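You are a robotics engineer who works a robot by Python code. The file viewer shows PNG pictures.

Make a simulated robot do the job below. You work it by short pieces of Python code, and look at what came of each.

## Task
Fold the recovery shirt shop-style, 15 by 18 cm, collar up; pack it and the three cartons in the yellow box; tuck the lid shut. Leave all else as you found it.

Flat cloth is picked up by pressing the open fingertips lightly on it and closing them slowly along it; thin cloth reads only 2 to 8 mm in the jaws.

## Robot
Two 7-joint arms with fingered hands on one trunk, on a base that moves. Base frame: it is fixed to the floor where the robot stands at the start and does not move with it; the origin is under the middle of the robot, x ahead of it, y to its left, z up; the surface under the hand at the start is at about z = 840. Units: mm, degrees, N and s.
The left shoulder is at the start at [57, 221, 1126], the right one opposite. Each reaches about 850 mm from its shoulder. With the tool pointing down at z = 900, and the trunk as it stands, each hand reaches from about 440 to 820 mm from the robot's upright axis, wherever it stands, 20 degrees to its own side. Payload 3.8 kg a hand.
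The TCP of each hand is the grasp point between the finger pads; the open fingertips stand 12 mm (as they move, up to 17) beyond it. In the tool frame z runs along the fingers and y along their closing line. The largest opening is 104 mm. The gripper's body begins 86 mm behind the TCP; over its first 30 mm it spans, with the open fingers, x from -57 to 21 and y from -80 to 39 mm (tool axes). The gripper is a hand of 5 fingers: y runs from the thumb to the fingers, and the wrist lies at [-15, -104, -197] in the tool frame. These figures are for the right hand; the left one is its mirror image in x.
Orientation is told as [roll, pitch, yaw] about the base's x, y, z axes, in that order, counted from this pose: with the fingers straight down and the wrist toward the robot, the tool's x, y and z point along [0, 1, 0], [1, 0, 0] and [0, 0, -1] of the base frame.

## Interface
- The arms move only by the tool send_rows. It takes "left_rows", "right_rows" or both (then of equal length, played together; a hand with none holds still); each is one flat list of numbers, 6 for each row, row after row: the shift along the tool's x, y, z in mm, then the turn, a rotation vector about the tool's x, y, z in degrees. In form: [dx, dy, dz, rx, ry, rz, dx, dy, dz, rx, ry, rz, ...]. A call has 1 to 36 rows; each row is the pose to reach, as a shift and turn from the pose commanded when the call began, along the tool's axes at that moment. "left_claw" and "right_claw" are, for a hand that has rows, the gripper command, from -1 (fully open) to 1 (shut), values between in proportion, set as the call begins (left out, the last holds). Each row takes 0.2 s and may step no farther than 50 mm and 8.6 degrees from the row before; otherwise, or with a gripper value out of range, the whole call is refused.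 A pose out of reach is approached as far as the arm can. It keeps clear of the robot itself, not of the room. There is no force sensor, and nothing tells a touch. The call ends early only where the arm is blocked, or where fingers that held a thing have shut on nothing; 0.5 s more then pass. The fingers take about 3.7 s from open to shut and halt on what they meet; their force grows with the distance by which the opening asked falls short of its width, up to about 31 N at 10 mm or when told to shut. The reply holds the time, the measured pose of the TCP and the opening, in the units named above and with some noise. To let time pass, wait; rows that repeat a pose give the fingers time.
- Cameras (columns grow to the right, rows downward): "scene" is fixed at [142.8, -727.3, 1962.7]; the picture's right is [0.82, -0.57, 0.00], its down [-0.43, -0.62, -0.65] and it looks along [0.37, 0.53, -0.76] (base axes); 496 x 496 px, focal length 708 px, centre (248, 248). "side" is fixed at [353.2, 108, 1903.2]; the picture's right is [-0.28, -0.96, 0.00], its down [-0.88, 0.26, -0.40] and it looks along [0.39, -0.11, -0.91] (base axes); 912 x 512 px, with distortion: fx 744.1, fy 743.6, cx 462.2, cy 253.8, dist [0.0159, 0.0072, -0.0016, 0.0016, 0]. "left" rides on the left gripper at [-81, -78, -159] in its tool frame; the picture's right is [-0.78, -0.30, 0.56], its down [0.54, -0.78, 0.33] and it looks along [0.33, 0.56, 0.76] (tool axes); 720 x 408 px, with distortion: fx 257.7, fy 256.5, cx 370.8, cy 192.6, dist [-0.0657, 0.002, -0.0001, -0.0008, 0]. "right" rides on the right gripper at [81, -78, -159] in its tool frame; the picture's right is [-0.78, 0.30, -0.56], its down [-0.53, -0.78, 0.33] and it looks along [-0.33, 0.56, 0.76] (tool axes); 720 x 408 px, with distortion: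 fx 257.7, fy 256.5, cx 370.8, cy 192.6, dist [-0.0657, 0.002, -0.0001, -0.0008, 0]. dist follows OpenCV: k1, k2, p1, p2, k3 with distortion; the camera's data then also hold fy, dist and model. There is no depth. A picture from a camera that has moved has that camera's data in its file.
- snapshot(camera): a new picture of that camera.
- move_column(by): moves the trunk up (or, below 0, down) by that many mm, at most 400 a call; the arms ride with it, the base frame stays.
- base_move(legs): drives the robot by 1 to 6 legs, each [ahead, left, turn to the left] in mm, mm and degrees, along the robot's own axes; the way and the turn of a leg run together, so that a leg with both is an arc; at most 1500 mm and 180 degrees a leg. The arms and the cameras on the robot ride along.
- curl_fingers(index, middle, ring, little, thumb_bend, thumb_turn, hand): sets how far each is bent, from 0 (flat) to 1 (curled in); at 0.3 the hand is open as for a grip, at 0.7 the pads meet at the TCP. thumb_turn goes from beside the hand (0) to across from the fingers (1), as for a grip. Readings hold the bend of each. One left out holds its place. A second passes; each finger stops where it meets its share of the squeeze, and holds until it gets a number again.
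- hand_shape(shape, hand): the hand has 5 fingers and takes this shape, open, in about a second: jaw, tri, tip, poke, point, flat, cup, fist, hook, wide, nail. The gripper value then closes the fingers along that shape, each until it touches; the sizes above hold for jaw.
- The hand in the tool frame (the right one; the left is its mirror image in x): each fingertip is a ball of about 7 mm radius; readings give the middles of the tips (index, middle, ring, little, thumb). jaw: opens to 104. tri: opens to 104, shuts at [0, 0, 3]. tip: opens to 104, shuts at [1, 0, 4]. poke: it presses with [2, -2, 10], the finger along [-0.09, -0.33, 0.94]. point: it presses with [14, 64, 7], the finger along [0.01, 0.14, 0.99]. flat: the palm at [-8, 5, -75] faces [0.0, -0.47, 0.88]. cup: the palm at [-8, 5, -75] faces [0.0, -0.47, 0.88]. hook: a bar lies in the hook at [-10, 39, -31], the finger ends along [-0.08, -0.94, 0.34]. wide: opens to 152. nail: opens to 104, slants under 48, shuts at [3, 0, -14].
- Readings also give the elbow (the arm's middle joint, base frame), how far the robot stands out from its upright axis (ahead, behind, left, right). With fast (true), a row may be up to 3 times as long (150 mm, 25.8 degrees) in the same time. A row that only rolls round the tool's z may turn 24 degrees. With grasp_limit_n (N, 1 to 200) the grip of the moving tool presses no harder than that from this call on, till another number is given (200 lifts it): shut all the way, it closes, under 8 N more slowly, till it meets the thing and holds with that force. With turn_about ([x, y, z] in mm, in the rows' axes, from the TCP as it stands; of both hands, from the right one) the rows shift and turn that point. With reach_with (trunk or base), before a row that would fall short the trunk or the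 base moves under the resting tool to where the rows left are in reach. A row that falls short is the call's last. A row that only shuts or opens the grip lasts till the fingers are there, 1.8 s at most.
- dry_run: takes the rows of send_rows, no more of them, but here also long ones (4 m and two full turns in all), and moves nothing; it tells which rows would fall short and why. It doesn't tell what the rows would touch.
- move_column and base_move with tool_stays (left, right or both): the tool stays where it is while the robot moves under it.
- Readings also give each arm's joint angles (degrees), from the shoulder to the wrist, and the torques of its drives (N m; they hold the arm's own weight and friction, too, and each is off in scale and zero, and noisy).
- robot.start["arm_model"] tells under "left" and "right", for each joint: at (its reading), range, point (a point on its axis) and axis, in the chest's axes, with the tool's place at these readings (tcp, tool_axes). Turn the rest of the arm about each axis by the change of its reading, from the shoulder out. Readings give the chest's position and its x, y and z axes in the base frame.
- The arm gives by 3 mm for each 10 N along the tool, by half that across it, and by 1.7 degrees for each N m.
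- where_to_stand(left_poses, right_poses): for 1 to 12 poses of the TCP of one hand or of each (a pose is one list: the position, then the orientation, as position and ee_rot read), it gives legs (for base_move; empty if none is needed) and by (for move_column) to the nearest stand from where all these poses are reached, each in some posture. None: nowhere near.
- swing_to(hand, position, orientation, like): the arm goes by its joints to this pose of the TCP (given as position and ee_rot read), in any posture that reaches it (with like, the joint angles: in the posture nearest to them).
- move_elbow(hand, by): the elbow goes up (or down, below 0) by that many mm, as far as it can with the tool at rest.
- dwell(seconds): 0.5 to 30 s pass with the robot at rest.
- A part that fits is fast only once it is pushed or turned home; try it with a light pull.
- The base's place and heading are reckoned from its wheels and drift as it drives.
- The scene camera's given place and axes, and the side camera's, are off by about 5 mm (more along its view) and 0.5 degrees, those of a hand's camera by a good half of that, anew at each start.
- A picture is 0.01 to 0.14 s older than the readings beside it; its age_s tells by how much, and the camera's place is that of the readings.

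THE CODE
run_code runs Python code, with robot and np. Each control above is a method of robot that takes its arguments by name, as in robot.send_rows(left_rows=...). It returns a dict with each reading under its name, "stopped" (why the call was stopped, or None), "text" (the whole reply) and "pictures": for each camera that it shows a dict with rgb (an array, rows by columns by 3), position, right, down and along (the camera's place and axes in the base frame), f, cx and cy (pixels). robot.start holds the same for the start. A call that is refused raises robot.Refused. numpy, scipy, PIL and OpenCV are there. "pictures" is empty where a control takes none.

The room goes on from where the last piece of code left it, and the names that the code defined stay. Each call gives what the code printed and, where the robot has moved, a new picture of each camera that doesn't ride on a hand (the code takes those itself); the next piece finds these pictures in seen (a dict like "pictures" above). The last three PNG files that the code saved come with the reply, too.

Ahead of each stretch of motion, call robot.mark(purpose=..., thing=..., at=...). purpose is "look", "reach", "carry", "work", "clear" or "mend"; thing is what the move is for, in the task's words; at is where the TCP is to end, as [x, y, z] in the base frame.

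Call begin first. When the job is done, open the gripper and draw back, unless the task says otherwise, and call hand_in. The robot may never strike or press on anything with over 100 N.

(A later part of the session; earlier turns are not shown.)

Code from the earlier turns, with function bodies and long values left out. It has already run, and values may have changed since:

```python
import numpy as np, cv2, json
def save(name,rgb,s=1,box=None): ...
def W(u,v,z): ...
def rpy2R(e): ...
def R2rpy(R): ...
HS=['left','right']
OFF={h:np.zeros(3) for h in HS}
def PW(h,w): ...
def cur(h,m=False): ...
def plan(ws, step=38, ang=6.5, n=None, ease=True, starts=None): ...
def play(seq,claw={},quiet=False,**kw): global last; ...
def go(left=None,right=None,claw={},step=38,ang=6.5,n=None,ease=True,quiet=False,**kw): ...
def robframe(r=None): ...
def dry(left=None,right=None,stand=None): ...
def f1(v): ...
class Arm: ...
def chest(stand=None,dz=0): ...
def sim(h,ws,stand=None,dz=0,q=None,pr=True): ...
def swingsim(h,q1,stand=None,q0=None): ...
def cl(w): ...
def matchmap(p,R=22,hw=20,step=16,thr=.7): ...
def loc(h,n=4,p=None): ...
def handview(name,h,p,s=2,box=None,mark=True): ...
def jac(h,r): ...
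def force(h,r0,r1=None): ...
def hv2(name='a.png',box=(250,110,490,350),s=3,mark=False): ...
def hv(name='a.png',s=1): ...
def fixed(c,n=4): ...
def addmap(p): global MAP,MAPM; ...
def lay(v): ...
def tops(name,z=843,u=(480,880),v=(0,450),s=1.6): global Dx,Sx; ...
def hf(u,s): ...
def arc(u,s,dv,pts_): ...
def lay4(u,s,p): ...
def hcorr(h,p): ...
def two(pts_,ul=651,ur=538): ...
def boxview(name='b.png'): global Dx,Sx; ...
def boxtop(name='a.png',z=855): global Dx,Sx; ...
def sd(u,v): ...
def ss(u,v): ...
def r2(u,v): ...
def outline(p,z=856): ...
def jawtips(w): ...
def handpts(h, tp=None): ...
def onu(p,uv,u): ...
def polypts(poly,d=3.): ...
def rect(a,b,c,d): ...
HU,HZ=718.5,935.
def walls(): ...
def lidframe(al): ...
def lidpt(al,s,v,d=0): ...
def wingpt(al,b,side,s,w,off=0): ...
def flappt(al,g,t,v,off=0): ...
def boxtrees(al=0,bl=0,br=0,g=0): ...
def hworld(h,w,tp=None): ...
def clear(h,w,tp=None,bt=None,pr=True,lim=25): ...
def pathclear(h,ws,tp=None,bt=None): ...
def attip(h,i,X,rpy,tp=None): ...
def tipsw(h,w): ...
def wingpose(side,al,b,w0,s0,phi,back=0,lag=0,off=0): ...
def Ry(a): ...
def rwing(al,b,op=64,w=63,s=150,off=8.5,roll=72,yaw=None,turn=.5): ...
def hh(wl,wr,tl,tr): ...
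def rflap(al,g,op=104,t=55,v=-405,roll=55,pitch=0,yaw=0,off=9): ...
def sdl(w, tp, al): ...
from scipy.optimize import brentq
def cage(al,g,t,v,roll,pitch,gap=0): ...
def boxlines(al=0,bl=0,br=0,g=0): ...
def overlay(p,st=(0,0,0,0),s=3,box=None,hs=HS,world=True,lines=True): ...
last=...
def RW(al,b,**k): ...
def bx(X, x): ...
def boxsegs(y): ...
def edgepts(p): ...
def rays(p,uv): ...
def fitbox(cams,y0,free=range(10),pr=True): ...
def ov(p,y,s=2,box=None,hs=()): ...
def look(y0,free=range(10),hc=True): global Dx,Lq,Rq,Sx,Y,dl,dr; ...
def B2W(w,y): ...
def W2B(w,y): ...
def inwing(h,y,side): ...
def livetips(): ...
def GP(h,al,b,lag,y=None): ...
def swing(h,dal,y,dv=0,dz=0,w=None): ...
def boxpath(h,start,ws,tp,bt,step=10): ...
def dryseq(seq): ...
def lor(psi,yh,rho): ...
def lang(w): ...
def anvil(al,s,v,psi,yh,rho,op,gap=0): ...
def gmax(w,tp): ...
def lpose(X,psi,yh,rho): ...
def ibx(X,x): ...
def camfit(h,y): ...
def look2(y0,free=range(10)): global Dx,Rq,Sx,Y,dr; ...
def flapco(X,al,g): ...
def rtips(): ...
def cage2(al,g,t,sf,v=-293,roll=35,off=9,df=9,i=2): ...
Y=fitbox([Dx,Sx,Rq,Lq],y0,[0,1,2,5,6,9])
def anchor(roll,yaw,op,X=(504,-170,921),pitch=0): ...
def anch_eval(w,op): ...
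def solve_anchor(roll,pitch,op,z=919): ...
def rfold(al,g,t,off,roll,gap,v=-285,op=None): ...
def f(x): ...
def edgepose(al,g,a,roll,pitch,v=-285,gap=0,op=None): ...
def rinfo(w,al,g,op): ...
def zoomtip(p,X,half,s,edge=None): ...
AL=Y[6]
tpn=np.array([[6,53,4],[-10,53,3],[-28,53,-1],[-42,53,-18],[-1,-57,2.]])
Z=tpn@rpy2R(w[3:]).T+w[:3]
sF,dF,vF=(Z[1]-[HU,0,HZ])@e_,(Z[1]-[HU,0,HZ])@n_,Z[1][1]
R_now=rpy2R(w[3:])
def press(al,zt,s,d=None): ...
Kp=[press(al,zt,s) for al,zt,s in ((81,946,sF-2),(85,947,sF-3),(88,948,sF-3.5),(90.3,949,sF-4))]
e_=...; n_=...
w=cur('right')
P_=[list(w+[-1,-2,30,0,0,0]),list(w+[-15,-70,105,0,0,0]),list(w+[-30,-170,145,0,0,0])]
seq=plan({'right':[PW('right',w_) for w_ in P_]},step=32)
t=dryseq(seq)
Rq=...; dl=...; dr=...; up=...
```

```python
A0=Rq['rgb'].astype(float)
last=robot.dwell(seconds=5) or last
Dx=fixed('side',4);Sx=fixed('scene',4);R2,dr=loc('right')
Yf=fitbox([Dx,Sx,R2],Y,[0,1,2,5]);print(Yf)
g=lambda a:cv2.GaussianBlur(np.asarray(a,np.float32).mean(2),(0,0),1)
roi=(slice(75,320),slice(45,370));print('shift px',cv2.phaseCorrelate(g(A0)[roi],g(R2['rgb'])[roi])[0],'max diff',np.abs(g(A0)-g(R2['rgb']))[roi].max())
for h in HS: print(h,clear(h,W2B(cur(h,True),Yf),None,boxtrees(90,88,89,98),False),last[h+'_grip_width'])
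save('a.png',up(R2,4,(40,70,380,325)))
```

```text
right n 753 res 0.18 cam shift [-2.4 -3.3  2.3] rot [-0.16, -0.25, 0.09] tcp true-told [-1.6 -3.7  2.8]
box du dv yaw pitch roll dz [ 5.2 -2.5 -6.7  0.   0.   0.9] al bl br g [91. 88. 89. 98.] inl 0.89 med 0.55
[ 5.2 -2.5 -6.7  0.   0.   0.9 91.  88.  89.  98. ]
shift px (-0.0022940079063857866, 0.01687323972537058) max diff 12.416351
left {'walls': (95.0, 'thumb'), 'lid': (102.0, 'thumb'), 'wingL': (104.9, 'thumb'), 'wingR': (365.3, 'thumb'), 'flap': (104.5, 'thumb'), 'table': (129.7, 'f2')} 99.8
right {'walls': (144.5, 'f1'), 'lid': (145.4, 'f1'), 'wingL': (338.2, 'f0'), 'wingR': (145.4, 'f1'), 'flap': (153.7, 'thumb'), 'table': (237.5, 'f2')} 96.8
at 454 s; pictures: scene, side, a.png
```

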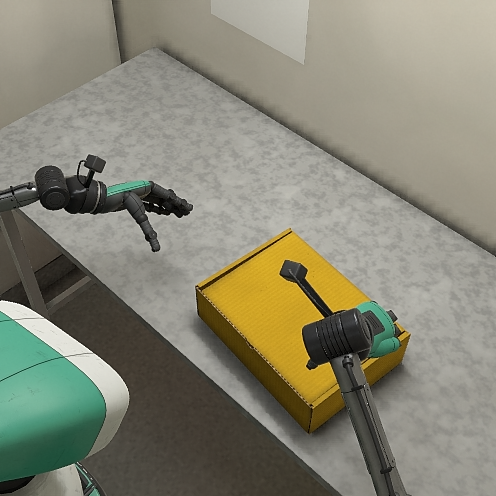

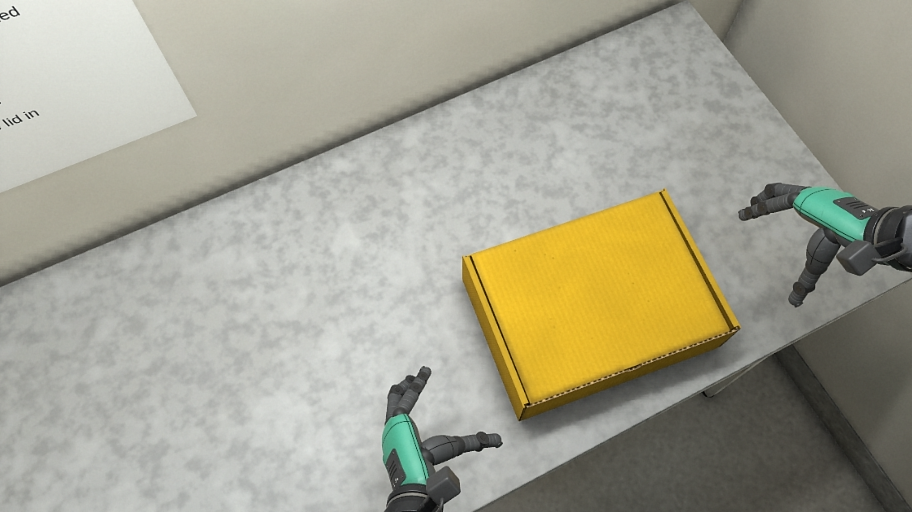

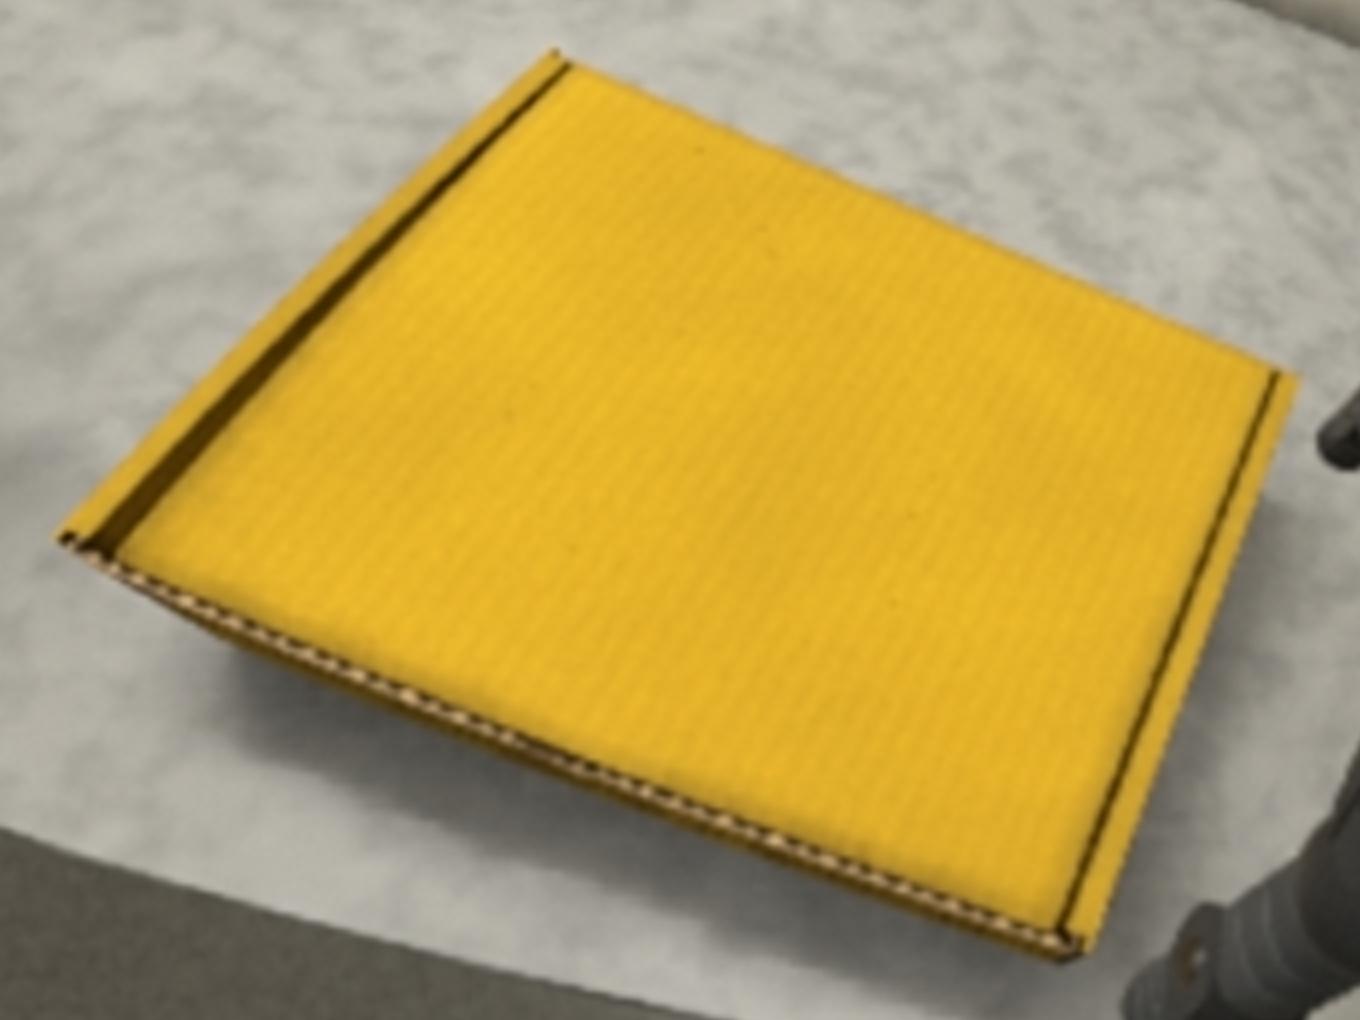

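Request:
hand_in()

```text
Handed in.
```

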